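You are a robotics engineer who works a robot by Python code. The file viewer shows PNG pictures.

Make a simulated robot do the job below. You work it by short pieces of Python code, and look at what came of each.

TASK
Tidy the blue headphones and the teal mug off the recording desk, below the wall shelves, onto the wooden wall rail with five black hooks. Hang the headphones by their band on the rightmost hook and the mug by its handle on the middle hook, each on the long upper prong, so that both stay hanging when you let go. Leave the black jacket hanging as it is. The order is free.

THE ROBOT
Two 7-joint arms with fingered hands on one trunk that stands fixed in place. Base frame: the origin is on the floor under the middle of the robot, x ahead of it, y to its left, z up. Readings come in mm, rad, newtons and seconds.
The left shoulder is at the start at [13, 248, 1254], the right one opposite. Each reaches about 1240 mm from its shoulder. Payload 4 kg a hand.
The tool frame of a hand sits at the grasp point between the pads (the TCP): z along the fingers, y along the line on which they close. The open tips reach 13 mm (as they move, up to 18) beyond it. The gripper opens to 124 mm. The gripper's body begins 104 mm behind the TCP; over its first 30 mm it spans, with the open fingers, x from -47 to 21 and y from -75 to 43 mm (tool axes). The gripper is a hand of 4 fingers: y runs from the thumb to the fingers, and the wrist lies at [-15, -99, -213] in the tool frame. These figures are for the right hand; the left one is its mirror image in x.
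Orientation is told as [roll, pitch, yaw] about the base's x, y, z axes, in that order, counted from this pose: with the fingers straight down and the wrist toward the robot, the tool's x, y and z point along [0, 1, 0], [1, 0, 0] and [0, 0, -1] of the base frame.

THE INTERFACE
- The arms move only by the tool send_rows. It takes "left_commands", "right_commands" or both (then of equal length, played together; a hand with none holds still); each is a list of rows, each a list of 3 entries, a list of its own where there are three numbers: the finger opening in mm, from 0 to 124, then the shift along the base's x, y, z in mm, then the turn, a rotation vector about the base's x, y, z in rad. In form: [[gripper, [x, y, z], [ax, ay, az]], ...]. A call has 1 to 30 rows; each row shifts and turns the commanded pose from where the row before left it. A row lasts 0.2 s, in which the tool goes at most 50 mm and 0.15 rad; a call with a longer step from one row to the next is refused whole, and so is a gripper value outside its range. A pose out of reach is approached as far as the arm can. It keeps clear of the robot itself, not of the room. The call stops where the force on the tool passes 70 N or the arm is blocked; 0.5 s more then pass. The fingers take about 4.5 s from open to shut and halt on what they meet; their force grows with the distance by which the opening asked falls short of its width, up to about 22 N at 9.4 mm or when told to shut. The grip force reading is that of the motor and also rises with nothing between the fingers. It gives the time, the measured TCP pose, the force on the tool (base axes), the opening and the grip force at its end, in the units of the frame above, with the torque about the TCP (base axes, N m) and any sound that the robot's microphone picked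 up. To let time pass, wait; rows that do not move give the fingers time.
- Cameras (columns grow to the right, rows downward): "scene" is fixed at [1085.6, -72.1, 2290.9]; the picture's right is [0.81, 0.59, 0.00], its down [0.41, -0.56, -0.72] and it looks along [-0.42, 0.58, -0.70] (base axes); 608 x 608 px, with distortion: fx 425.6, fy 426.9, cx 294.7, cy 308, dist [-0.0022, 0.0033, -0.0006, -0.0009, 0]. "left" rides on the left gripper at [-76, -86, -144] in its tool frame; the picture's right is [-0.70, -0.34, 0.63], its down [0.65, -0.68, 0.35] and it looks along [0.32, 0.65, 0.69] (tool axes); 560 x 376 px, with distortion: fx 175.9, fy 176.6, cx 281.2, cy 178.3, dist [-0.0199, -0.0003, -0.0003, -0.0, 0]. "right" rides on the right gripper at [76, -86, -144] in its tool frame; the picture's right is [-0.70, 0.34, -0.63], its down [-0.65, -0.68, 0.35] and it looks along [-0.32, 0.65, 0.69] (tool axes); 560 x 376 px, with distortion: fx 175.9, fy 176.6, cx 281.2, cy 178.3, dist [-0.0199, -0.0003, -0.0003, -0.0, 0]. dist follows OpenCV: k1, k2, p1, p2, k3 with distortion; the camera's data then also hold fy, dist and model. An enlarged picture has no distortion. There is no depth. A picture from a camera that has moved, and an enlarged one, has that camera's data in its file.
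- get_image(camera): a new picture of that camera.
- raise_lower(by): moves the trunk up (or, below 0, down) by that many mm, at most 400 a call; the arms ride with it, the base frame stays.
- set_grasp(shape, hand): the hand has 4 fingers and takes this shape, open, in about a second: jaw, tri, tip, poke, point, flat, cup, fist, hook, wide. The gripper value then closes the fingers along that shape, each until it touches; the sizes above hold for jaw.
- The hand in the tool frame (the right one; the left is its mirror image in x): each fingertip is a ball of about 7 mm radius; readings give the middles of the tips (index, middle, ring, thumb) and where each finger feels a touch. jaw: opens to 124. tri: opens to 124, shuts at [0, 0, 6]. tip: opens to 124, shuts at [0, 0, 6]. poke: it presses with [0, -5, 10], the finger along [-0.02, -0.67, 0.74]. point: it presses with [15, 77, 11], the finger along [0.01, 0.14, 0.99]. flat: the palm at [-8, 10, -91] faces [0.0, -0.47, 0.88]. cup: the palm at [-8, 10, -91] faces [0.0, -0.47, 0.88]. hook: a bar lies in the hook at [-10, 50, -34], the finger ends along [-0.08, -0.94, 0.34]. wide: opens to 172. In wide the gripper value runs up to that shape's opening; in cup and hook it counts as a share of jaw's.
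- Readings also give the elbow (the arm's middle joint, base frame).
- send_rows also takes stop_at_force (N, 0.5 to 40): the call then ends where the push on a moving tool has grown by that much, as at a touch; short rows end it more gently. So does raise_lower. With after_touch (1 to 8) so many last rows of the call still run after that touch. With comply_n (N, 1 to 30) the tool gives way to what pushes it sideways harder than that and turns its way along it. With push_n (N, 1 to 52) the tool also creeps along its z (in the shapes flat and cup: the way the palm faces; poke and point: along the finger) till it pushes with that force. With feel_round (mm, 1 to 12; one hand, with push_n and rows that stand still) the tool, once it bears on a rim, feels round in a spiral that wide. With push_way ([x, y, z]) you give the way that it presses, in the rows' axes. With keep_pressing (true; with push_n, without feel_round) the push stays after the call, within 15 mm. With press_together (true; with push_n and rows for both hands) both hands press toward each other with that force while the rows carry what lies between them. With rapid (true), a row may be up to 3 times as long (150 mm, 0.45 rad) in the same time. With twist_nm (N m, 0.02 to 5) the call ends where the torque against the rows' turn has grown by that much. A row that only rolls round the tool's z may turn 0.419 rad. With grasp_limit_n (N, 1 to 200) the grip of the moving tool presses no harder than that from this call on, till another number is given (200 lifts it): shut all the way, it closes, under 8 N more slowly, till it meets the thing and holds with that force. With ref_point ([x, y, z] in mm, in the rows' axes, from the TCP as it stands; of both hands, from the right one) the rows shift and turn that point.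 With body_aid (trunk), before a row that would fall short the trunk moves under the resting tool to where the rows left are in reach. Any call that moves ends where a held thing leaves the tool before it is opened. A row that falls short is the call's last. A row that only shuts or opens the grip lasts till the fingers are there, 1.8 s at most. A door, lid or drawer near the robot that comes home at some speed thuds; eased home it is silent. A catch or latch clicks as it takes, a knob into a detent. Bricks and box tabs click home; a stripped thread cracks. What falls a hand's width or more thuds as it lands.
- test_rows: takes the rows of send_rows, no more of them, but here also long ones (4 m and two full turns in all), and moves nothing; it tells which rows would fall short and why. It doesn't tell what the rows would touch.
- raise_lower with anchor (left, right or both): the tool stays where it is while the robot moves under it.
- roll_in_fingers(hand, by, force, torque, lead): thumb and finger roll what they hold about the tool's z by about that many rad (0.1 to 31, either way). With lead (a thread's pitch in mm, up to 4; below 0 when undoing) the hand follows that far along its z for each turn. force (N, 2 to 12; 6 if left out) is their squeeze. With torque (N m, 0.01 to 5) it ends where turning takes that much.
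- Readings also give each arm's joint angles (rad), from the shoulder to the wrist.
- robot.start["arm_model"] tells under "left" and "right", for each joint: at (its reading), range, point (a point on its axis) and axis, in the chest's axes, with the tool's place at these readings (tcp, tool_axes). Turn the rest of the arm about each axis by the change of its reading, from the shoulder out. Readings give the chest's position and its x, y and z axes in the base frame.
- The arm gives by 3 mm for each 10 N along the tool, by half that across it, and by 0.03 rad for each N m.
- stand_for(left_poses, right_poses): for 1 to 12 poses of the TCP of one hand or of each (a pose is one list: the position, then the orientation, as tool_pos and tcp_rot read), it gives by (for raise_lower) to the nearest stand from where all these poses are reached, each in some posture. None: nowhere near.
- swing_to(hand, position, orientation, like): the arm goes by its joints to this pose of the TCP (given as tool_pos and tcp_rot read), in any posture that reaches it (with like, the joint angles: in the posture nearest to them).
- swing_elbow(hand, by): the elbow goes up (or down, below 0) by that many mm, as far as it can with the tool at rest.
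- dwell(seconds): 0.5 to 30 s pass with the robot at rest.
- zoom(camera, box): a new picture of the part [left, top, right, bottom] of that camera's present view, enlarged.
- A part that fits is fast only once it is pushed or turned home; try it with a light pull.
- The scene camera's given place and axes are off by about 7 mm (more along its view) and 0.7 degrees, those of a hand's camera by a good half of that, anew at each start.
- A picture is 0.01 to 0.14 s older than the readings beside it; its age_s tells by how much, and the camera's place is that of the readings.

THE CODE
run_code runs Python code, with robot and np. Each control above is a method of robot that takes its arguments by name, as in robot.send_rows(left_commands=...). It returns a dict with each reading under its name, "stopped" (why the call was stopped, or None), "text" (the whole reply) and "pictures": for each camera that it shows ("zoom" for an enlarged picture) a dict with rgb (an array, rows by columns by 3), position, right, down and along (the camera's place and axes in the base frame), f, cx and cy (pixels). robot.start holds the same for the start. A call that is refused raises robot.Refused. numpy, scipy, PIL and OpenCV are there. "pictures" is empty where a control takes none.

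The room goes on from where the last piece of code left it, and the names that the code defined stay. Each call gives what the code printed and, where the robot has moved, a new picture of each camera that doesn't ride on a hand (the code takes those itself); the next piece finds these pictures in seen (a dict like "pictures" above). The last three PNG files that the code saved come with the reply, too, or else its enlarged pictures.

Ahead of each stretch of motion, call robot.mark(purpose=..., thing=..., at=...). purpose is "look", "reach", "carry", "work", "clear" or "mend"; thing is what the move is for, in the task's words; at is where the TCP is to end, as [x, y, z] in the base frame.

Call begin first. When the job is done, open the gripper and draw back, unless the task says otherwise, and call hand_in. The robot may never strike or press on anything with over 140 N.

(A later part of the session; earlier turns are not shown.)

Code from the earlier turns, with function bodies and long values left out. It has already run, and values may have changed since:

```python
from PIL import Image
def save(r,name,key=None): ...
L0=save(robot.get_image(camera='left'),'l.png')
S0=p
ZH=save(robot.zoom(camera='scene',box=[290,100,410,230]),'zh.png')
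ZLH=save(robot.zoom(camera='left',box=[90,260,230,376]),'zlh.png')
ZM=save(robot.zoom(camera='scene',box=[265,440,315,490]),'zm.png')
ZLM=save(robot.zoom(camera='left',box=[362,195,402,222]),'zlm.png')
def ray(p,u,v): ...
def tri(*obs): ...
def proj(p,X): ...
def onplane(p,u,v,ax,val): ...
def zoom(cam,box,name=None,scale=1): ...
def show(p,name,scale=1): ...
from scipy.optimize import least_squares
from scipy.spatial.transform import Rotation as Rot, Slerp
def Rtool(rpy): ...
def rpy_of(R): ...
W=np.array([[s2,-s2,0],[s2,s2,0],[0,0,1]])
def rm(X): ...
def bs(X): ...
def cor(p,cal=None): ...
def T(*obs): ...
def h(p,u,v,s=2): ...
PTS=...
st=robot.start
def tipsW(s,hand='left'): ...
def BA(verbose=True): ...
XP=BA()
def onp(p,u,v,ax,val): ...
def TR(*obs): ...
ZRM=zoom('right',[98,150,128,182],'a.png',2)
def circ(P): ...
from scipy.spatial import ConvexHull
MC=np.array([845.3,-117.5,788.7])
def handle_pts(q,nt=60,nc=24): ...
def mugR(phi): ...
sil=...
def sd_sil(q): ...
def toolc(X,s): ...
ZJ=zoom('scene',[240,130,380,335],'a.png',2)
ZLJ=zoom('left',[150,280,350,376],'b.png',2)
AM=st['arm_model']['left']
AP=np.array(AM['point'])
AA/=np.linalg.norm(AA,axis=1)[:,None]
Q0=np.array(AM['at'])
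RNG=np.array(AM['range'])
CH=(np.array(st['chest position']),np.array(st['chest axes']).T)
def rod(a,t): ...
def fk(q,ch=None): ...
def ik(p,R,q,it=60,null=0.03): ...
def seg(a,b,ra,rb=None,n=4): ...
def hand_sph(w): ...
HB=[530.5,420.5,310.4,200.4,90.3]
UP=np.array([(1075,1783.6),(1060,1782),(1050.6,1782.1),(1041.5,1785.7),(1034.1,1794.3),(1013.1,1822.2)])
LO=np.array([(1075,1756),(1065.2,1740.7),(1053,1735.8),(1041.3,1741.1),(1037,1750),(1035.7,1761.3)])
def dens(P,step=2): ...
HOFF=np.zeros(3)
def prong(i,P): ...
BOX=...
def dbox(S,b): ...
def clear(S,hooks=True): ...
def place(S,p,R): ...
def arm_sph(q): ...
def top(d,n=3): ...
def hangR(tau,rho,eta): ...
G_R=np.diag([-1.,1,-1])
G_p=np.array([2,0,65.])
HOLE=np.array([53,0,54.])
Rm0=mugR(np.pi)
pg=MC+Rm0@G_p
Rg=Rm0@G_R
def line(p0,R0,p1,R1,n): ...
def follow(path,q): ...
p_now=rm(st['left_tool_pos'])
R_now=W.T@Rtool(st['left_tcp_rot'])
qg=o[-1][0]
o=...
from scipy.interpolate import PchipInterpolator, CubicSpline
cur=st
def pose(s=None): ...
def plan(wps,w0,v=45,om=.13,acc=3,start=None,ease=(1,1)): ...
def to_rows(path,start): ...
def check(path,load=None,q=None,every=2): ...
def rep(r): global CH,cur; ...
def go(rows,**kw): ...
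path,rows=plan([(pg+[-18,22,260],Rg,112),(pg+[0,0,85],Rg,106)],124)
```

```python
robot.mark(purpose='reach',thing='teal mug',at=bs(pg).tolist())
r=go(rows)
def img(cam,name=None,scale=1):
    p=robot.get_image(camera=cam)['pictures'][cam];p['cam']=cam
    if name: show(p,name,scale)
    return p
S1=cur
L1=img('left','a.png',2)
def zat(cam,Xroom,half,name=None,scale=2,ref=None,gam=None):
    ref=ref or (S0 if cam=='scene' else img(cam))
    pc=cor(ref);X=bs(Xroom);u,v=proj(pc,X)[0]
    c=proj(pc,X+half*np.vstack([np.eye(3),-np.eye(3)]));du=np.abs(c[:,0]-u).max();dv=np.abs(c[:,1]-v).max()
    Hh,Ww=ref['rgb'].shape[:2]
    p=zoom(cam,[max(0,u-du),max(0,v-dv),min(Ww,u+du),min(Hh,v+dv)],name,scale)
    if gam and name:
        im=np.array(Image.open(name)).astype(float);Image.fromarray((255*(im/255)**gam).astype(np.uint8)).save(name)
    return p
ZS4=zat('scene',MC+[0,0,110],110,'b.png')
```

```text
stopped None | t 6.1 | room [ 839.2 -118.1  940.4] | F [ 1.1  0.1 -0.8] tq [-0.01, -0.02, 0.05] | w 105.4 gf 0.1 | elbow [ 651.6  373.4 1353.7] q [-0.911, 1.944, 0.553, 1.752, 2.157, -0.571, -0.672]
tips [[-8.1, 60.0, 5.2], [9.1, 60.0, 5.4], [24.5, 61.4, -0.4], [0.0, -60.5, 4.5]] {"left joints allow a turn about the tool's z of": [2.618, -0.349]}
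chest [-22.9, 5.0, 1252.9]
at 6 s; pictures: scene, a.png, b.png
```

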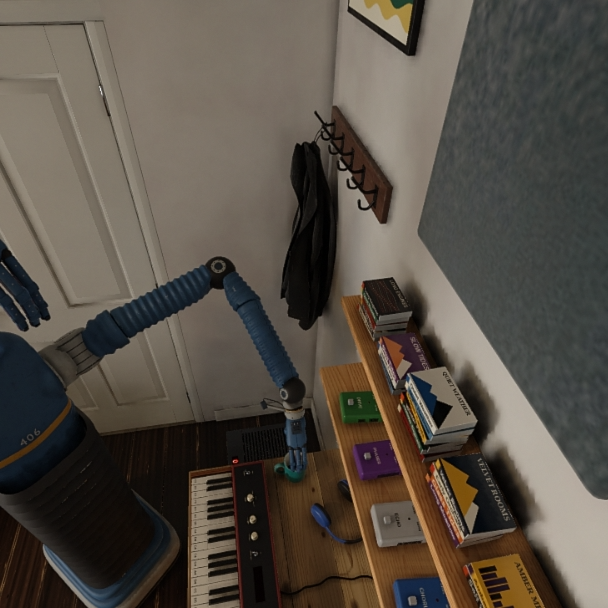

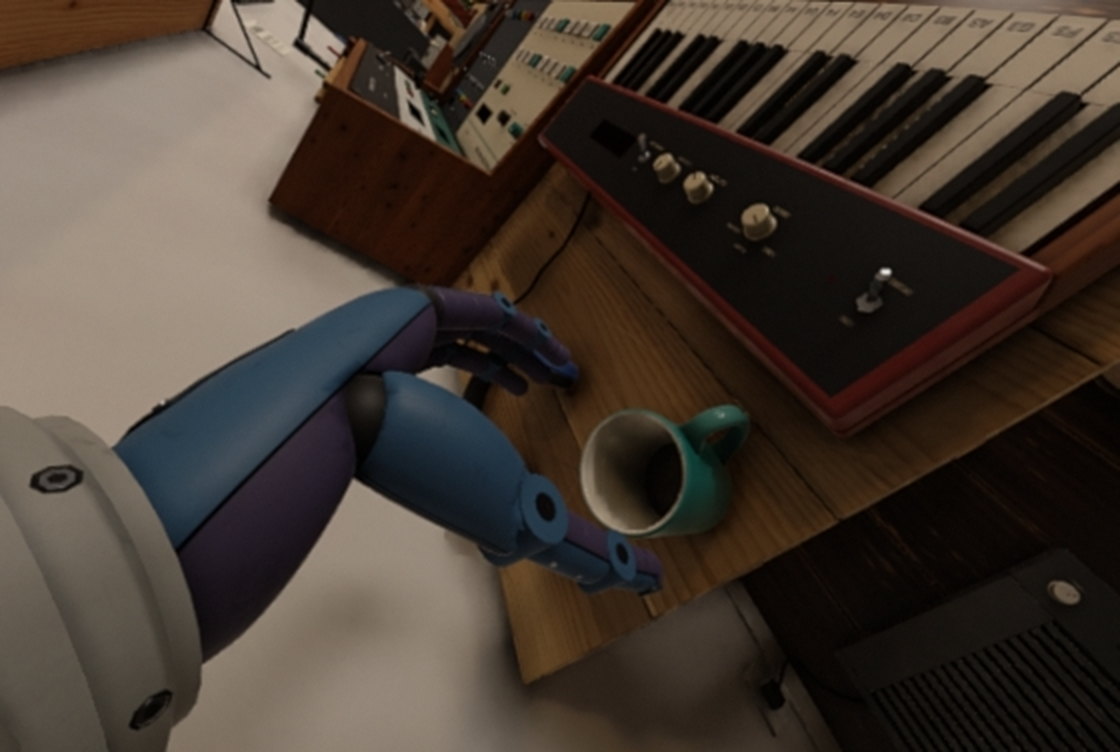

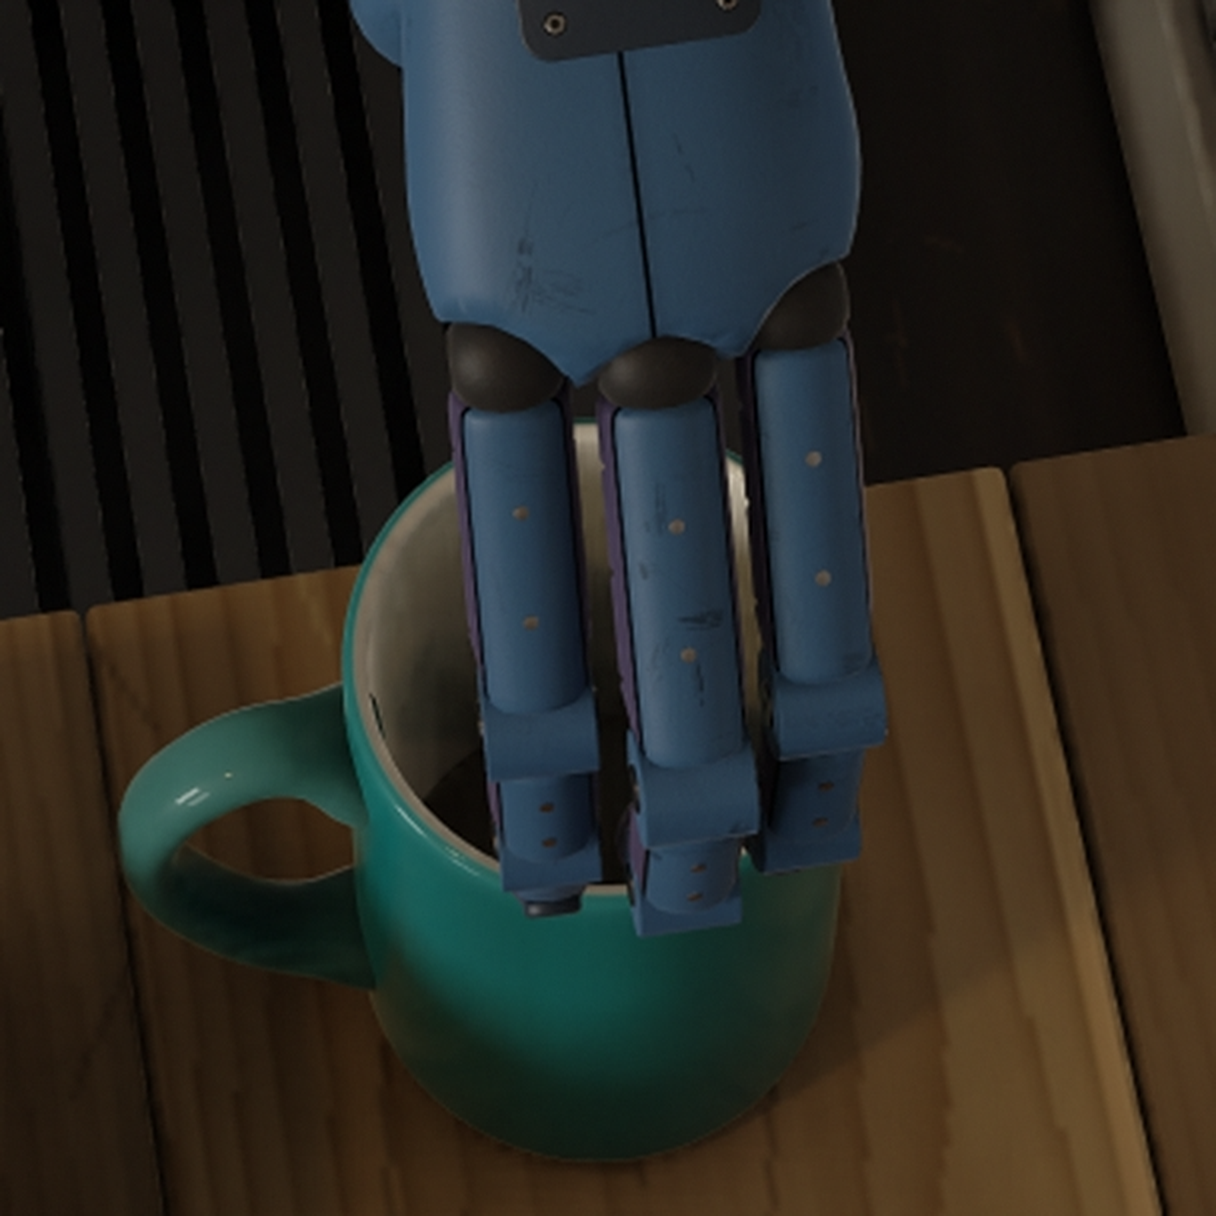

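```python
print(cur['text'])
A1=zoom('left',[280,185,390,280],'a.png',2)
A2=zoom('left',[390,110,540,225],'b.png',2)
A3=zoom('left',[235,270,345,350],'c.png',2)
for n in ('kb1','kb2','led','dbl','knot'): print(n,[2*proj(cor(A),XP[n])[0] for A in (A1,A2,A3)])
```

```text
clock: 6.1
left_tool_pos: [676.9, 509.9, 940.4]
left_tcp_rot: [-0.005, -0.002, -0.784]
left_ft_force: [0.7, 0.9, -0.8]
left_torque: [0.01, -0.02, 0.05]
left_width: 105.4
left_gripper_force: 0.1
left_shape: jaw
left_fingertips: [[-8.1, 60.0, 5.2], [9.1, 60.0, 5.4], [24.5, 61.4, -0.4], [0.0, -60.5, 4.5]]
left_joint angles: [-0.911, 1.944, 0.553, 1.752, 2.157, -0.571, -0.672]
left_elbow: [196.7, 724.8, 1353.7]
right_tool_pos: [431.6, 79.2, 1832.2]
right_tcp_rot: [0.0, 0.001, 0.001]
right_ft_force: [0.6, 0.0, 1.4]
right_torque: [-0.01, -0.03, 0.01]
right_width: 123.8
right_gripper_force: 0.0
right_shape: jaw
right_fingertips: [[7.5, 69.3, 4.3], [-9.5, 69.2, 5.8], [-26.0, 70.4, -0.2], [0.1, -69.1, 0.8]]
right_joint angles: [2.672, 0.14, -1.358, 1.028, 1.834, -2.014, 0.998]
right_elbow: [247.4, -284.1, 1718.2]
left joints allow a turn about the tool's z of: [2.618, -0.349]
trunk travel left (down, up): [-410.0, 68.0]
chest position: [-22.9, 5.0, 1252.9]
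chest axes: [[0.9999, -0.0001, -0.0154], [0.0, 1.0, -0.004], [0.0154, 0.004, 0.9999]]
kb1 [array([1229.1,   93.1]), array([242.2, 561.1]), array([1744.3, -661.1])]
kb2 [array([2070. , -455.5]), array([911.1, 124.7]), array([ 2715.7, -1294.8])]
led [array([1238. , -387.7]), array([249.3, 178.6]), array([ 1754.6, -1216.5])]
dbl [array([ -15.4, 1248.6]), array([-747.8, 1480.3]), array([306.8, 673.8])]
knot [array([299.8, 294.2]), array([-497. ,  721.1]), array([ 670.9, -428.8])]
at 6 s; pictures: a.png, b.png, c.png
```

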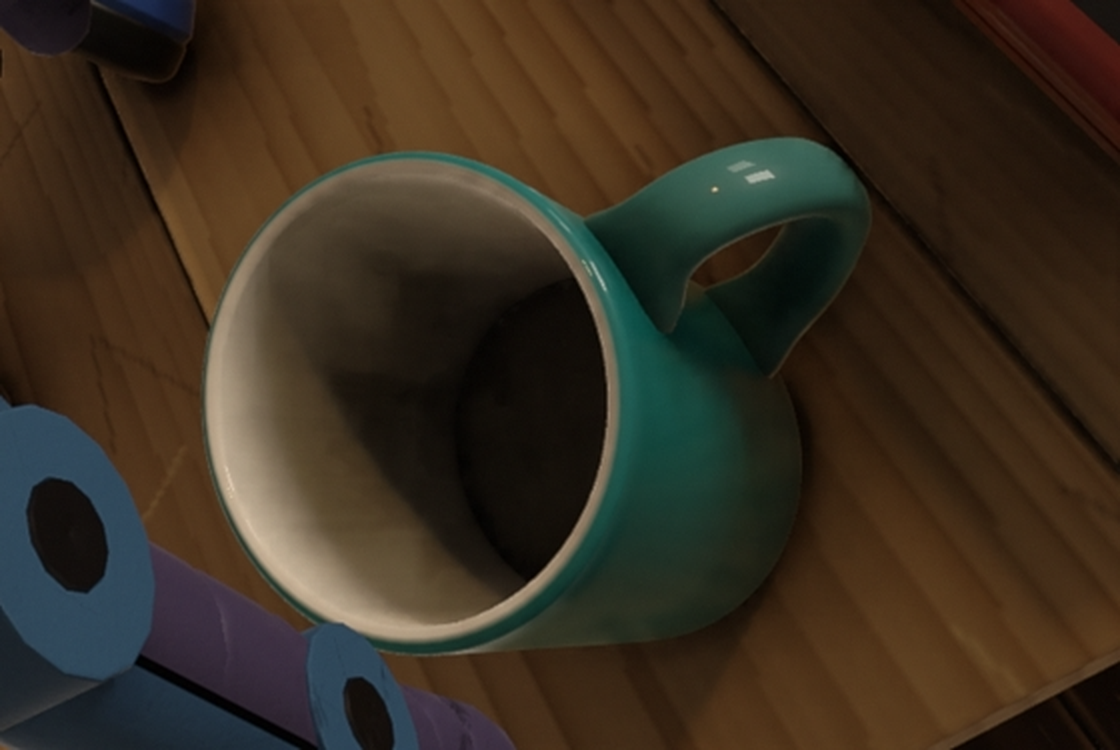

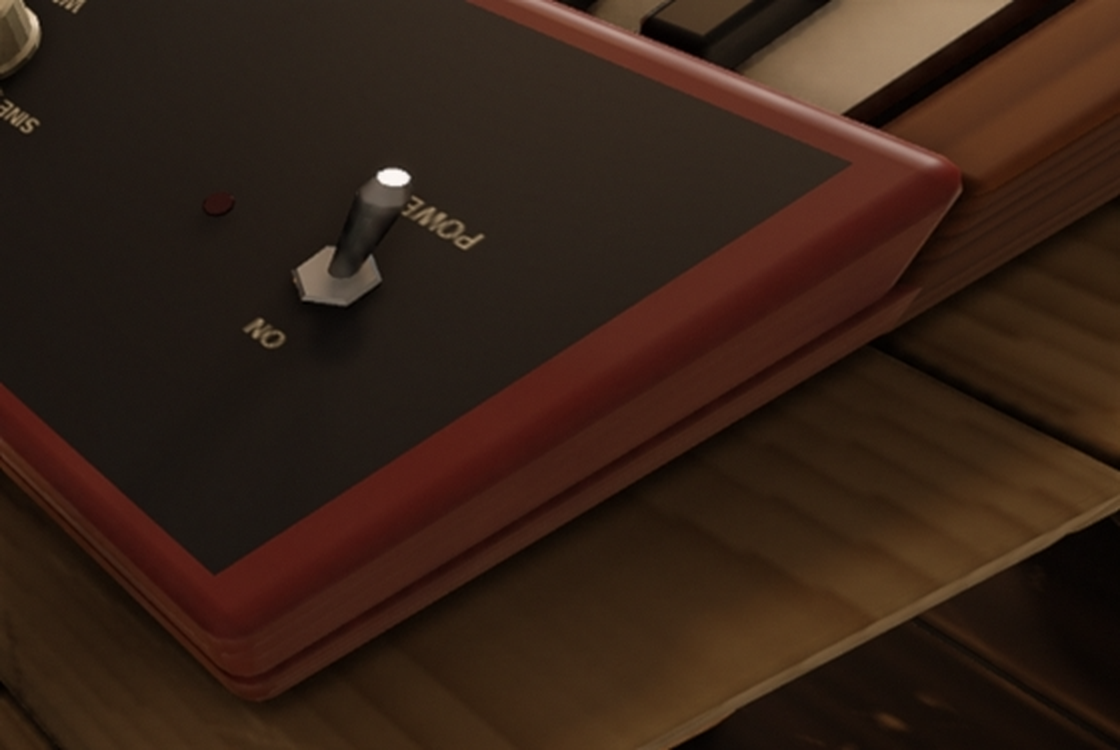

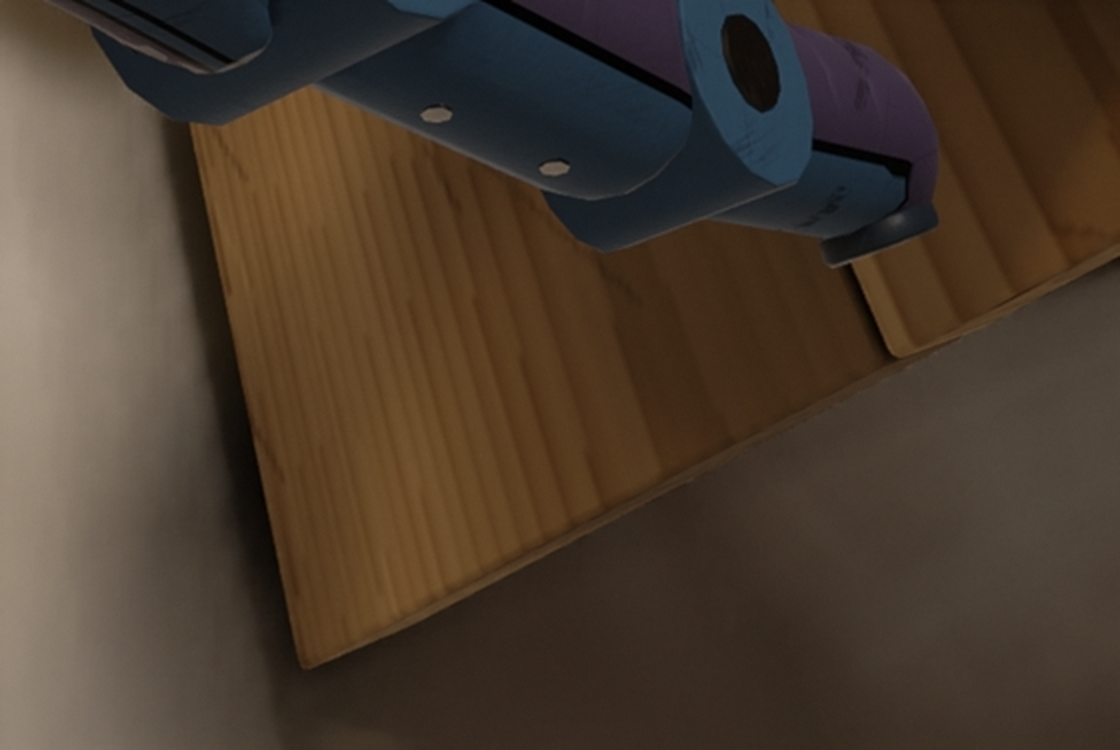

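```python
PTS['kb1'].append(h(A2,215,575));PTS['kb2'].append(h(A2,852,163));PTS['led'].append(h(A2,218,204));PTS['dbl'].append(h(A3,303,664))
XP=BA()
rimobs=[(ZM,1,[(230,250),(360,125),(503,255),(268,166),(466,168)]),(ZLM,1,[(107,162),(200,73),(130,105)]),(A1,2,[(202,400),(415,151),(235,268),(320,177),(240,540),(520,183),(420,655)]),(ZRM,2,[(313,265),(565,102),(835,280)])]
def rimres(x):
    return np.array([np.linalg.norm(onp(*h(p,u,v,s),2,x[2])[:2]-x[:2])-x[3] for p,s,pts in rimobs for u,v in pts])
s=least_squares(rimres,[845,-117,880,39]);print(s.x,s.fun)
MC=np.array([s.x[0],s.x[1],XP['knot'][2]]);MR=s.x[3];MH=s.x[2]+1-MC[2];print(MC,MR,MH)
sil[3]=(A1,[(650,184),(720,149),(790,138),(840,161),(871,215),(850,275),(815,322),(710,255),(750,234),(760,262),(735,279)],2)
for t0 in (6,7.5,9):
    s=least_squares(lambda q:np.r_[sd_sil(q),(q[5]-t0)*3],[np.pi+.01,31,29,50,13,t0,2.2],x_scale=[.02,1,1,1,1,1,.2],diff_step=1e-3)
    print(np.round(s.x,2).tolist(),np.degrees(s.x[0]),np.sqrt(np.mean(s.fun**2)))
    if t0==7.5: HQ=s.x
print('tip3',*TR((ZH,217,190),(ZLH,256,95)))
print('tip2',*TR((ZH,178,120),(ZLH,183,280)))
```

```text
[[ 1.6 -6.  -6.6  6.  14.9  2. ]
 [-1.7 -2.6 -0.7  2.4 -4.8  3.9]
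 [ 0.8 -0.6  3.5  3.3  3.4 -1.7]]
sd [[3.6 3.3 2.3 2.8 3.  2.1]
 [0.9 1.  1.6 2.2 1.4 2.6]
 [2.  2.2 2.2 2.6 2.3 2.6]]
kb1 room [733.3 -95.4 852.9] sd [1.4 1.3 3. ] res [0.5 0.3 0.5 0.1]
kb2 room [633.6 -95.3 853.3] sd [1.4 1.5 2.5] res [0.2 0.4 0.3 0.1]
c3 room [ 486.  -106.4  834.1] sd [1.8 1.9 3.4] res [0.4 1.  0.2]
e4 room [ 486.6 -342.5  833.8] sd [1.8 1.9 3.4] res [0.5 0.5 1.4]
led room [ 683.2 -150.2  853.3] sd [1.4 1.5 2.4] res [0.3 0.8 0.8 0.3]
dfl room [466.5 -51.1 783.3] sd [1.9 2.1 3. ] res [0.4 1.3]
dbl room [1082.1  -51.   783.3] sd [2.5 2.1 2.9] res [1.1 1.  0.1]
knot room [ 903.8 -191.1  783.4] sd [1.8 1.9 3. ] res [0.1 0.2 0.8]
knot2 room [ 908.5 -341.5  783.3] sd [1.9 2.1 3. ] res [0.1 0.3]
gled room [1006.9 -256.8 1401.8] sd [1.6 1.6 2. ] res [0.2 0.3 0.2]
pled room [1007.9 -396.  1401.8] sd [1.7 1.7 2. ] res [0.1 0.2 0.8]
sh1f room [ 918.2 -100.6 1360.6] sd [1.4 1.5 2.2] res [0.3 0.1 0.7]
sh1b room [1096.9 -101.  1360.8] sd [2.7 2.2 2.6] res [0.6 1.1]
sh2f room [ 958.5  -99.1 1620.3] sd [1.6 1.5 1.7] res [0.5 0.8]
le1 room [ 985.6 -149.1 1706.6] sd [1.7 1.5 1.5] res [0.2 0.3]
le2 room [1053.9 -146.  1706.2] sd [1.8 1.7 1.5] res [0.3 0.4]
le3 room [1058.4 -253.1 1706.8] sd [1.9 1.8 1.5] res [0.2 0.3]
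es room [ 984.4 -387.2 1625.1] sd [1.9 2.1 2.4] res [0.2 1. ]
st room [ 987.2 -390.  1672.4] sd [2.  2.2 2.4] res [0.2 0.9]
p3tr room [1079.8  301.8 1796.3] sd [1.9 2.8 1.7] res [0.1 0.6]
p3tl room [1080.3  322.  1796.1] sd [1.9 2.9 1.7] res [0.1 0.3]
p2tr room [1079.   411.9 1796.4] sd [2.1 3.4 1.8] res [0.1 0.3]
p2tl room [1079.7  433.  1796. ] sd [2.2 3.6 1.8] res [0.1 0.5]
thumb0 room [ 631.6  149.9 1832.3] sd [1.3 1.3 1.2] res [0.2]
index0 room [ 724.3   46.4 1827.5] sd [1.  0.9 1. ] res [0.2 0.2]
middle0 room [ 735.7   58.9 1828. ] sd [1.2 1.  1.2] res [0.1]
ring0 room [ 748.5   69.9 1832.7] sd [1.2 1.  1.2] res [0.]
[ 849.7 -120.   877.7   39.6] [-0.2  0.4  0.2 -0.2  0.1 -0.2 -0.5 -0.5  0.3 -0.   0.2  0.2 -0.2 -0.1  0.3 -0.1 -0.2  0.7]
[ 849.7 -120.   783.4] 39.56982881047841 95.30512740364168
[3.14, 32.41, 34.13, 53.53, 14.44, 6.0, 1.72] 179.98487763260192 0.6889767898579852
[3.14, 31.69, 34.16, 53.61, 14.33, 7.48, 1.76] 179.97848372304426 0.6916909923208967
[3.14, 30.98, 33.68, 53.74, 14.19, 8.91, 1.85] 179.97940237700087 0.715088453992466
tip3 [1014.7  311.5 1823.4] [0.3 0.3]
tip2 [1015.5  422.9 1822.5] [0.4 0.4]
at 6 s; pictures: none, as the robot has not moved
```

```python
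G_p=np.array([2.5,0,63.]);pg=MC+Rm0@G_p
path,rows=plan([(pg+[-1,0,48],Rg,104),(pg,Rg,102)],106,v=25,acc=2)
robot.mark(purpose='reach',thing='teal mug',at=bs(pg).tolist())
r=go(rows);print(pg)
if not r['stopped'] and np.linalg.norm(pose()[0]-pg)<5:
    r=go([[0,[0,0,0],[0,0,0]]]);print(r['text'])
L2=img('left','a.png',2)
ZS5=zat('scene',MC+[0,0,80],100,'b.png')
```

```text
stopped None | t 7.6 | room [ 848.5 -119.1  846.9] | F [-0.4  0.1 -0.1] tq [-0.01, 0.02, 0.0] | w 102.6 gf 0.0 | elbow [ 672.3  336.7 1326. ] q [-1.107, 1.998, 0.574, 1.677, 2.281, -0.429, -0.838]
tips [[-7.4, 57.6, 5.2], [9.3, 58.9, 5.0], [25.4, 59.0, 0.3], [0.2, -58.8, 3.3]] {"left joints allow a turn about the tool's z of": [2.269, -0.698]}
chest [-22.6, 5.1, 1252.4]
[ 847.2 -120.   846.4]
stopped None | t 9.3 | room [ 849.6 -118.3  848.3] | F [-0.7  1.6  4.9] tq [-0.14, 0.01, 0.0] | w 87.6 gf 21.9 | elbow [ 672.4  338.6 1327.2] q [-1.107, 1.995, 0.578, 1.677, 2.283, -0.431, -0.841]
tips [[-8.1, 49.5, 4.8], [8.5, 50.1, 5.0], [26.0, 43.4, -0.1], [-0.1, -47.3, 7.4]] {'left_mean force': [-0.81, 0.58, 1.9], 'left_touch': [[-7.7, 45.2, 5.2], [8.7, 44.9, 5.1], [23.3, 39.1, 1.0], [-2.6, -31.4, -29.1]], 'right_mean force': [-0.08, 0.05, -0.01], "left joints allow a turn about the tool's z of": [2.269, -0.698]}
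chest [-23.2, 4.9, 1252.4]
clock: 9.3
left_tool_pos: [684.4, 517.1, 848.3]
left_tcp_rot: [0.002, -0.006, -0.784]
left_ft_force: [-1.6, 0.6, 4.9]
left_mean force: [-0.81, 0.58, 1.9]
left_torque: [-0.11, -0.09, 0.0]
left_width: 87.6
left_gripper_force: 21.9
left_shape: jaw
left_fingertips: [[-8.1, 49.5, 4.8], [8.5, 50.1, 5.0], [26.0, 43.4, -0.1], [-0.1, -47.3, 7.4]]
left_touch: [[-7.7, 45.2, 5.2], [8.7, 44.9, 5.1], [23.3, 39.1, 1.0], [-2.6, -31.4, -29.1]]
left_joint angles: [-1.107, 1.995, 0.578, 1.677, 2.283, -0.431, -0.841]
left_elbow: [236.0, 714.9, 1327.2]
right_tool_pos: [431.3, 79.1, 1832.2]
right_tcp_rot: [0.0, 0.001, 0.001]
right_ft_force: [-0.4, -0.5, 0.7]
right_mean force: [-0.08, 0.05, -0.01]
right_torque: [-0.01, 0.01, 0.01]
right_width: 123.8
right_gripper_force: 0.1
right_shape: jaw
right_fingertips: [[7.5, 69.3, 4.3], [-9.5, 69.2, 5.8], [-26.0, 70.4, -0.2], [0.1, -69.1, 0.8]]
right_joint angles: [2.672, 0.138, -1.36, 1.025, 1.834, -2.014, 0.997]
right_elbow: [247.2, -284.5, 1720.4]
left joints allow a turn about the tool's z of: [2.269, -0.698]
trunk travel left (down, up): [-410.0, 68.0]
chest position: [-23.2, 4.9, 1252.4]
chest axes: [[0.9999, 0.0, -0.0153], [0.0, 1.0, -0.0039], [0.0153, 0.0039, 0.9999]]
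at 9 s; pictures: scene, a.png, b.png
```

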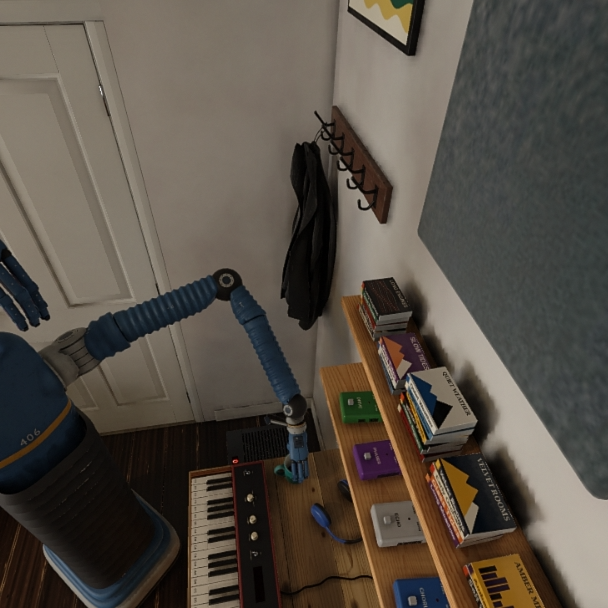

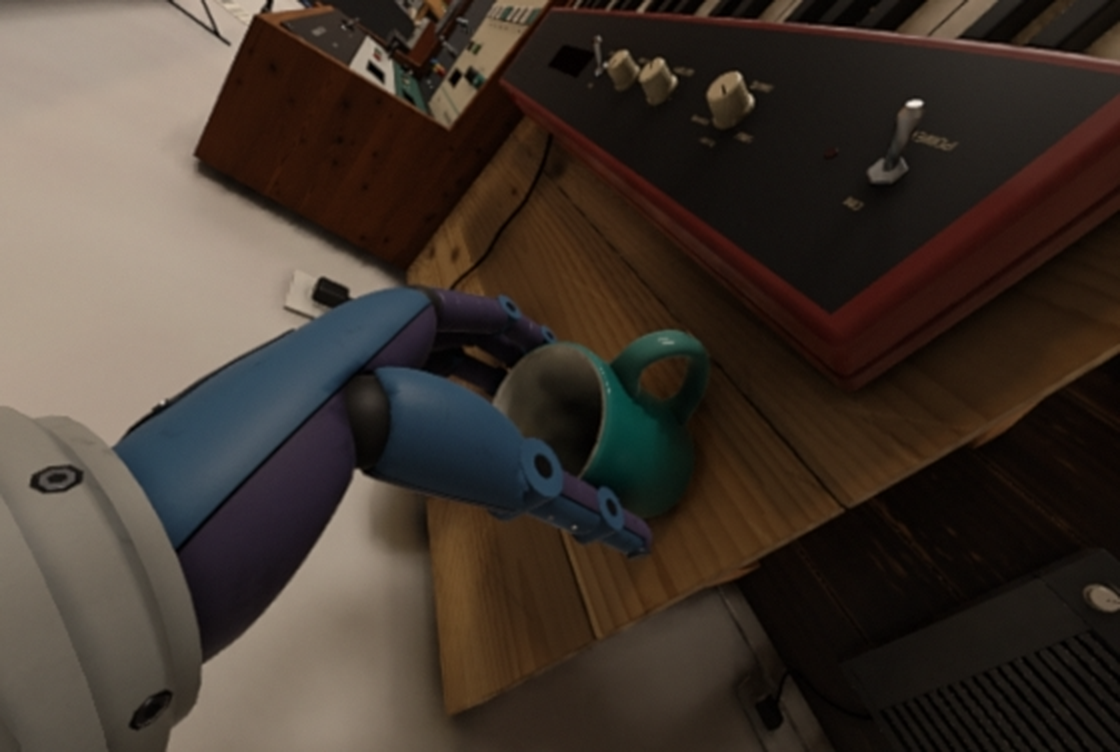

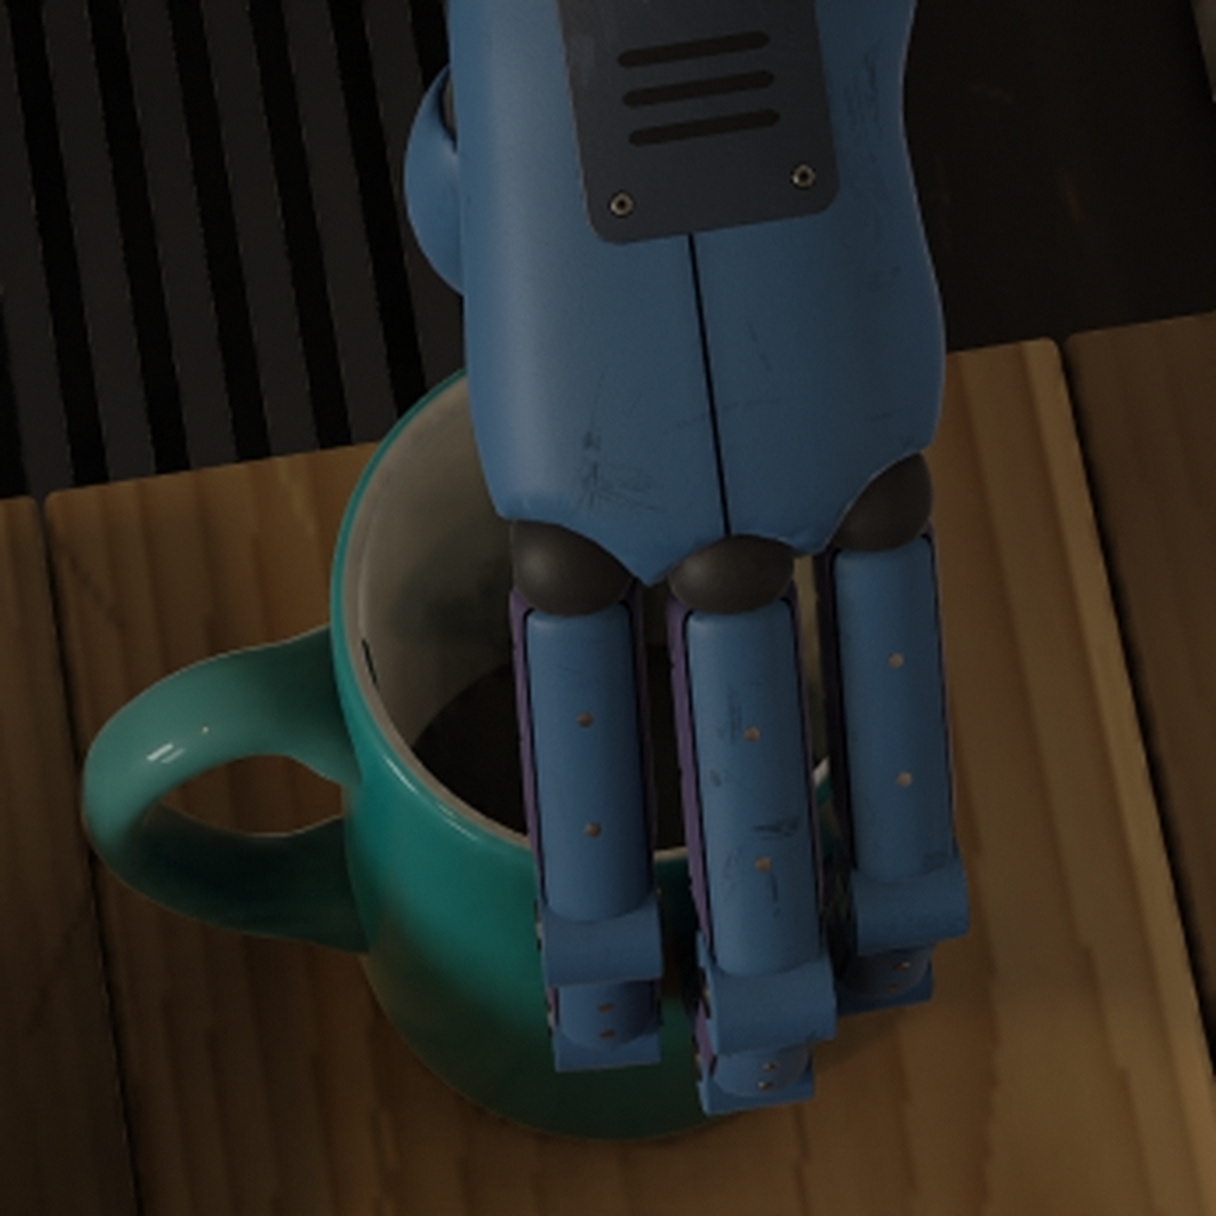

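```python
S2=cur
B1=zoom('left',[390,40,560,200]);B2=zoom('left',[200,290,320,370])
p0,R0=pose()
robot.mark(purpose='carry',thing='teal mug',at=bs([990,320,1760]).tolist())
path,rows=plan([(p0+[-2,2,35],Rg,0),(p0+[-12,18,110],Rg,0)],0,v=30,acc=3,ease=(1,0))
r=go(rows)
L3=img('left','a.png',2)
ZS6=zat('scene',pose()[0]+[0,0,-10],100,'b.png')
A4=zoom('left',[240,155,365,280],'c.png',2)
```

```text
stopped None | t 11.0 | room [ 834.7 -101.8  956.2] | F [-0.  -0.4 -3.2] tq [0.0, -0.01, -0.05] | w 88.1 gf 21.9 | elbow [ 641.   389.3 1367. ] q [-0.801, 1.93, 0.459, 1.782, 2.168, -0.585, -0.688]
tips [[-8.4, 50.0, 4.7], [8.7, 50.6, 5.5], [25.9, 44.0, 0.3], [0.9, -50.6, 5.9]] {'left_touch': [[-7.4, 45.9, 5.4], [9.1, 45.6, 4.5], [24.2, 40.0, 0.1], [-2.7, -29.7, -27.5]], "left joints allow a turn about the tool's z of": [2.618, -0.349]}
chest [-23.4, 5.4, 1252.8]
at 11 s; pictures: scene, a.png, b.png, c.png
```

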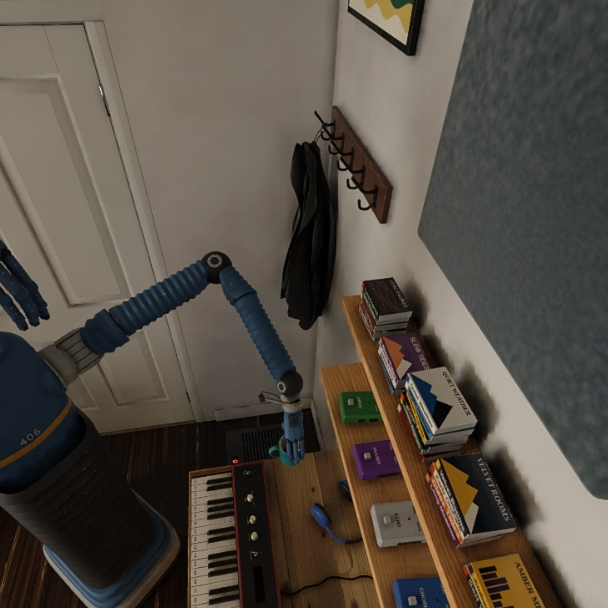

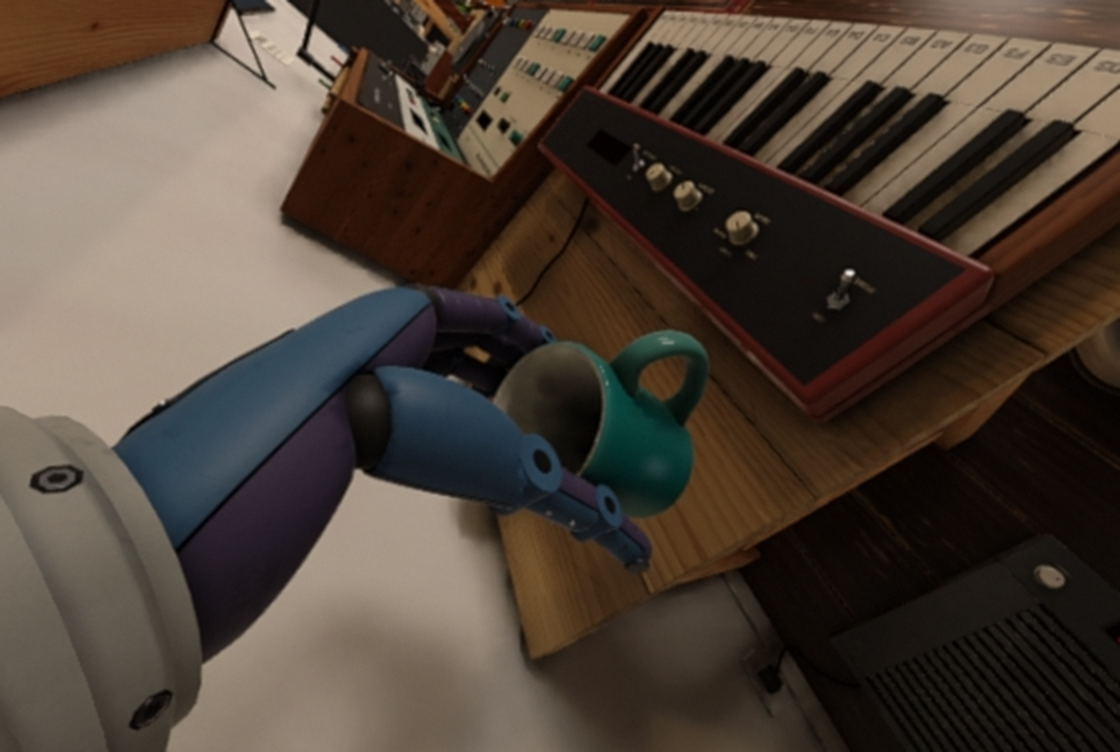

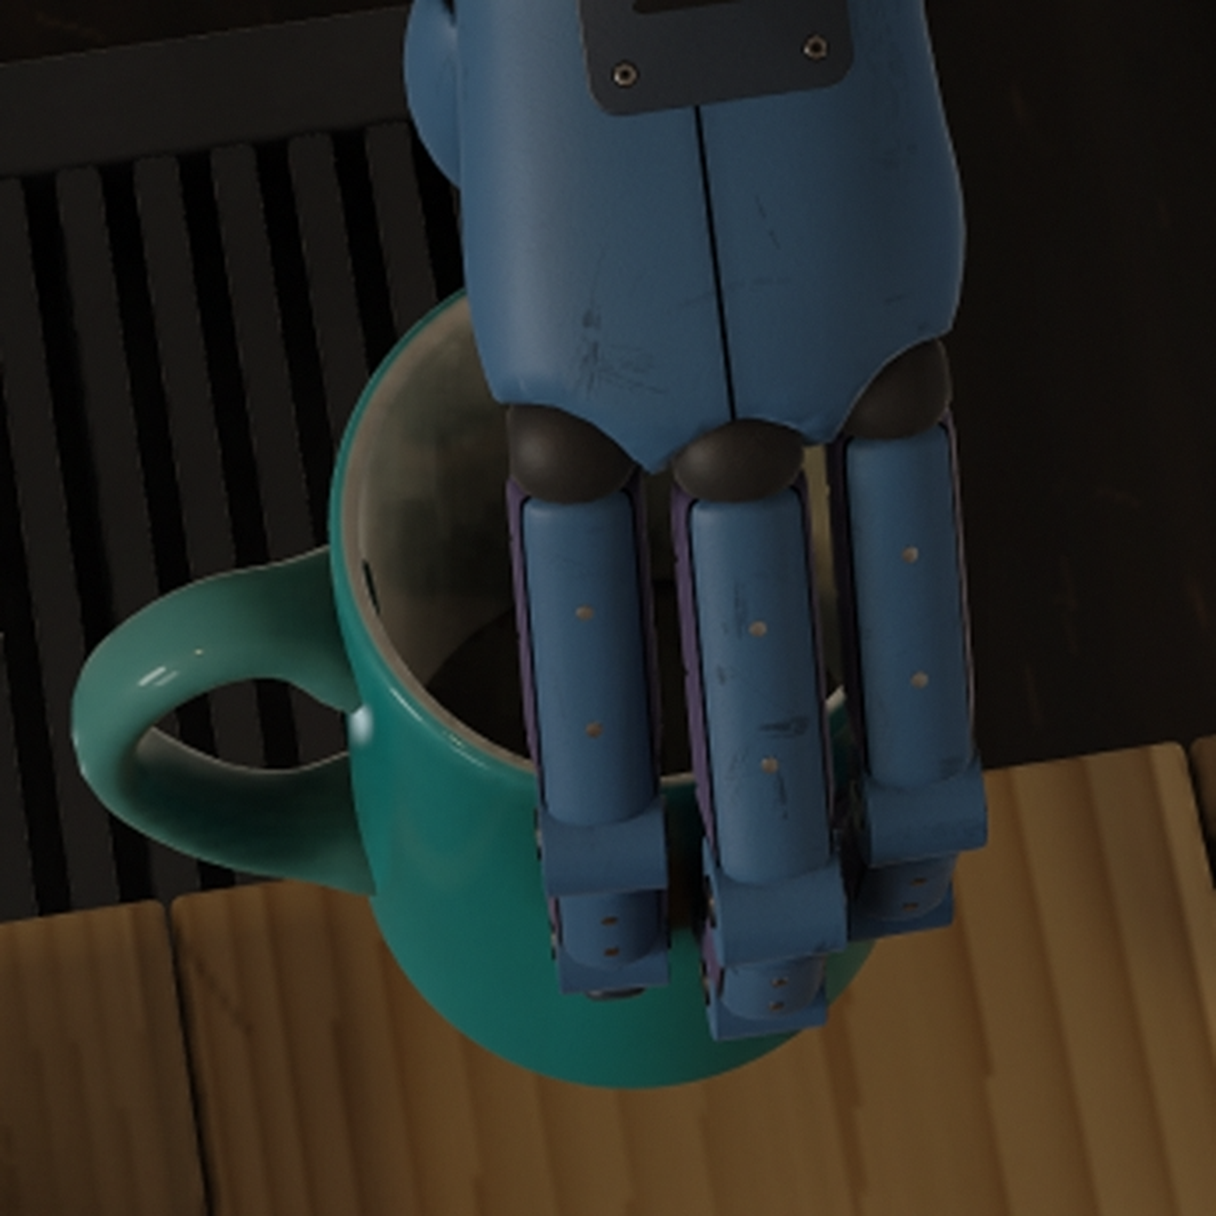

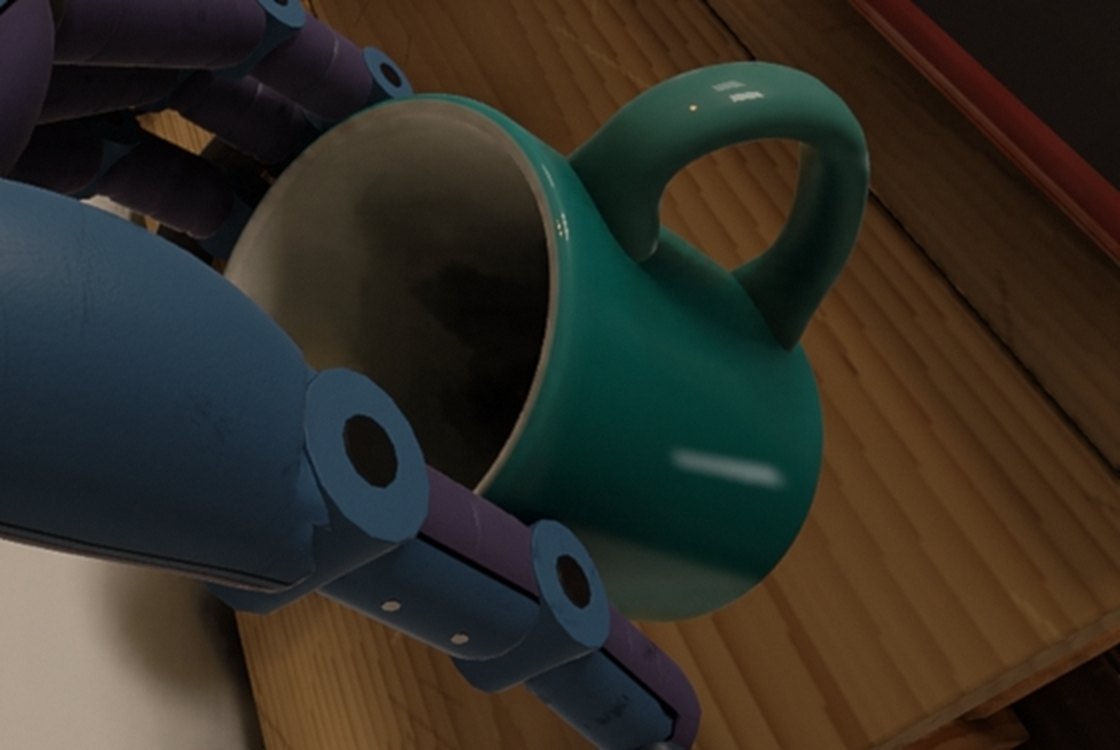

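```python
S3=cur
def body_pts():
    t=np.linspace(0,2*np.pi,72,endpoint=False)
    return np.vstack([np.c_[r*np.cos(t),r*np.sin(t),np.full(72,z)] for r,z in((MR-4,0),(MR-1.5,2),(MR,7),(MR,MH-1.5),(MR-1.2,MH))])
def mug_res(pm,Rm,obs):
    P=handle_pts(HQ,30,16);B=body_pts();r=[]
    for p,s,bp,hp in obs:
        pc=cor(p);sc=np.dot(bs(pm+Rm@[0,0,50])-pc['position'],pc['along'])/pc['f']
        if bp:
            E=ConvexHull(proj(pc,bs(pm+B@Rm.T))).equations;pts=(np.array(bp)+.5)/s-.5
            r.append((pts@E[:,:2].T+E[:,2]).max(1)*sc)
        if hp:
            uv=proj(pc,bs(pm+P.reshape(-1,3)@Rm.T)).reshape(P.shape[0],-1,2);pts=(np.array(hp)+.5)/s-.5;best=np.full(len(pts),1e9)
            for i in range(len(uv)-1):
                E=ConvexHull(np.vstack([uv[i],uv[i+1]])).equations;best=np.minimum(best,(pts@E[:,:2].T+E[:,2]).max(1))
            r.append(best*sc)
    return np.concatenate(r)
def fit_mug(obs):
    global G_p,G_R
    pt,Rt=pose();Rm=Rt@G_R.T;c=pt-Rm@G_p+Rm@[0,0,50]
    def un(x): R=Rot.from_rotvec(x[3:]/50).as_matrix()@Rm;return c+x[:3]-R@[0,0,50],R
    s=least_squares(lambda x:np.r_[mug_res(*un(x),obs),x*.01],np.full(6,.1),loss='soft_l1')
    pm,R=un(s.x);G_R=R.T@Rt;G_p=R.T@(pt-pm)
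    print('rms %.2f'%np.sqrt(np.mean(s.fun**2)),'G_p',G_p,'rot deg',np.degrees(Rot.from_matrix(G_R@np.diag([-1.,1,-1])).as_rotvec()),'hole in tool',G_R.T@(HOLE-G_p),'hole in room',pm+R@HOLE)
    return pm,R
fit_mug([(A4,2,[(226,262),(275,180),(350,117),(430,94),(500,110),(560,150),(700,250),(812,380),(823,440),(805,520),(760,583),(680,619)],[(620,110),(680,74),(750,61),(810,78),(855,120),(869,170),(850,245),(820,302),(662,200),(690,162),(740,143),(785,139),(798,190),(775,245)]),
(ZS6,2,[(330,530),(350,410),(420,320),(385,950),(450,1030),(540,1076),(640,1088),(760,1063),(860,965)],[(240,572),(150,604),(90,665),(72,735),(105,800),(180,845),(280,872),(270,678),(200,695),(200,757),(270,770)])])
for t,b in zip([(142,57),(178,120),(217,190),(263,271),(316,366)],311.7+110.6*np.array([2,1,0,-1,-2])): print(onp(ZH,*t,1,b))
HB=list(311.7+110.6*np.array([2,1,0,-1,-2]));HOFF=np.array([2,0,.5])
def mug_clear(pm,Rm,i=2):
    Hp=handle_pts(HQ,40,16).reshape(-1,3);out={}
    for nm,P,rad in(('up',UP,4.8),('lo',LO,4.3)):
        X=(prong(i,P)-pm)@Rm;q=np.c_[np.hypot(X[:,0],X[:,1])-MR,np.abs(X[:,2]-MH/2)-MH/2]
        out[nm+'-body']=(np.linalg.norm(np.maximum(q,0),axis=1)+np.minimum(q.max(1),0)).min()-rad
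        out[nm+'-handle']=np.linalg.norm(X[:,None]-Hp,axis=2).min()-rad
    out['rail']=1077-(np.vstack([Hp,body_pts()])@Rm.T+pm)[:,0].max()
    return out
for ang in [(45,0,25),(45,5,25),(45,0,20),(50,5,25),(40,0,25)]:
    Rm=hangR(*ang);print(ang)
    for hc in [(1000,1843),(1015,1823),(1021,1815),(1027,1807),(1029,1800),(1028,1795),(1030,1792),(1027,1790)]:
        pm=np.array([hc[0],HB[2],hc[1]])-Rm@HOLE
        print('  ',hc,top(mug_clear(pm,Rm),4),'|',top(clear(place(hand_sph(105),pm+Rm@G_p,Rm@G_R)),3))
```

```text
rms 1.13 G_p [ 1.8 -7.5 62.1] rot deg [ 0.6 -1.3 -1.1] hole in tool [-50.9   8.3   9.3] hole in room [ 783.8 -109.9  946.7]
[1014.9  532.9 1822.4]
[1015.4  422.3 1822.3]
[1014.7  311.7 1823.1]
[1014.8  201.1 1823.3]
[1014.9   90.5 1822.8]
(45, 0, 25)
   (1000, 1843) up-body 10, up-handle 17, lo-body 36, rail 57 | hook3 31, hook2 34, rail 67
   (1015, 1823) up-body 8, up-handle 10, lo-body 16, rail 42 | hook3 20, hook2 32, rail 52
   (1021, 1815) up-body 8, lo-body 9, up-handle 9, rail 36 | hook3 17, hook2 30, rail 46
   (1027, 1807) lo-body 2, up-body 8, up-handle 9, rail 30 | hook3 15, hook2 26, rail 40
   (1029, 1800) lo-body 0, up-handle 6, up-body 11, lo-handle 27 | hook3 16, hook2 26, rail 38
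   (1028, 1795) lo-body 2, up-handle 3, up-body 14, lo-handle 25 | hook3 18, hook2 27, rail 39
   (1030, 1792) lo-body 0, up-handle 2, up-body 15, lo-handle 24 | hook3 18, hook2 26, rail 37
   (1027, 1790) up-handle -1, lo-body 3, up-body 18, lo-handle 23 | hook3 20, hook2 28, rail 40
(45, 5, 25)
   (1000, 1843) up-body 11, up-handle 17, lo-body 36, rail 57 | hook2 28, hook3 33, rail 68
   (1015, 1823) up-body 8, up-handle 10, lo-body 17, rail 42 | hook3 23, hook2 23, rail 53
   (1021, 1815) up-body 8, up-handle 9, lo-body 10, rail 36 | hook3 21, hook2 23, rail 47
   (1027, 1807) lo-body 3, up-body 8, up-handle 9, lo-handle 29 | hook3 19, hook2 22, rail 41
   (1029, 1800) lo-body 1, up-handle 6, up-body 11, lo-handle 25 | hook3 19, hook2 21, rail 39
   (1028, 1795) lo-body 3, up-handle 3, up-body 15, lo-handle 24 | hook3 20, hook2 22, rail 40
   (1030, 1792) lo-body 1, up-handle 2, up-body 15, lo-handle 22 | hook3 21, hook2 21, rail 38
   (1027, 1790) up-handle -1, lo-body 4, up-body 19, lo-handle 22 | hook3 22, hook2 23, rail 41
(45, 0, 20)
   (1000, 1843) up-body 10, up-handle 19, lo-body 38, rail 57 | hook3 29, hook2 33, rail 66
   (1015, 1823) up-body 8, up-handle 10, lo-body 18, rail 42 | hook3 16, hook2 30, rail 51
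   (1021, 1815) up-body 8, up-handle 9, lo-body 10, rail 36 | hook3 13, hook2 29, rail 45
   (1027, 1807) lo-body 3, up-body 8, up-handle 9, rail 30 | hook3 11, hook2 24, rail 39
   (1029, 1800) lo-body 1, up-handle 6, up-body 11, rail 28 | hook3 12, hook2 23, rail 37
   (1028, 1795) lo-body 2, up-handle 3, up-body 14, lo-handle 27 | hook3 14, hook2 24, rail 38
   (1030, 1792) lo-body 1, up-handle 3, up-body 15, lo-handle 26 | hook3 15, hook2 23, rail 36
   (1027, 1790) up-handle -1, lo-body 4, up-body 18, lo-handle 25 | hook3 17, hook2 25, rail 39
(50, 5, 25)
   (1000, 1843) up-body 13, up-handle 16, lo-body 41, rail 57 | hook2 30, hook3 37, rail 73
   (1015, 1823) up-body 9, up-handle 10, lo-body 21, rail 42 | hook2 24, hook3 27, rail 58
   (1021, 1815) up-body 9, up-handle 9, lo-body 14, rail 36 | hook2 23, hook3 23, rail 52
   (1027, 1807) lo-body 7, up-body 9, up-handle 9, rail 30 | hook2 20, hook3 21, rail 46
   (1029, 1800) lo-body 4, up-handle 7, up-body 11, lo-handle 26 | hook3 21, hook2 23, rail 44
   (1028, 1795) up-handle 3, lo-body 6, up-body 15, lo-handle 24 | hook3 23, hook2 24, rail 45
   (1030, 1792) up-handle 3, lo-body 4, up-body 15, lo-handle 23 | hook2 23, hook3 23, rail 43
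   (1027, 1790) up-handle -1, lo-body 7, up-body 19, lo-handle 22 | hook3 25, hook2 25, rail 46
(40, 0, 25)
   (1000, 1843) up-body 8, up-handle 18, lo-body 31, rail 57 | hook3 28, hook2 33, rail 62
   (1015, 1823) up-body 7, up-handle 10, lo-body 12, rail 42 | hook3 17, hook2 31, rail 47
   (1021, 1815) lo-body 5, up-body 7, up-handle 8, rail 36 | hook3 15, hook2 27, rail 41
   (1027, 1807) lo-body -2, up-body 7, up-handle 8, rail 30 | hook3 14, hook2 24, rail 35
   (1029, 1800) lo-body -3, up-handle 5, up-body 10, lo-handle 27 | hook3 14, hook2 24, rail 33
   (1028, 1795) lo-body -2, up-handle 2, up-body 14, lo-handle 25 | hook3 15, hook2 25, rail 34
   (1030, 1792) lo-body -3, up-handle 2, up-body 14, lo-handle 23 | hook3 16, hook2 23, rail 32
   (1027, 1790) up-handle -2, lo-body -0, up-body 18, lo-handle 23 | hook3 18, hook2 26, rail 35
at 11 s; pictures: none, as the robot has not moved
```

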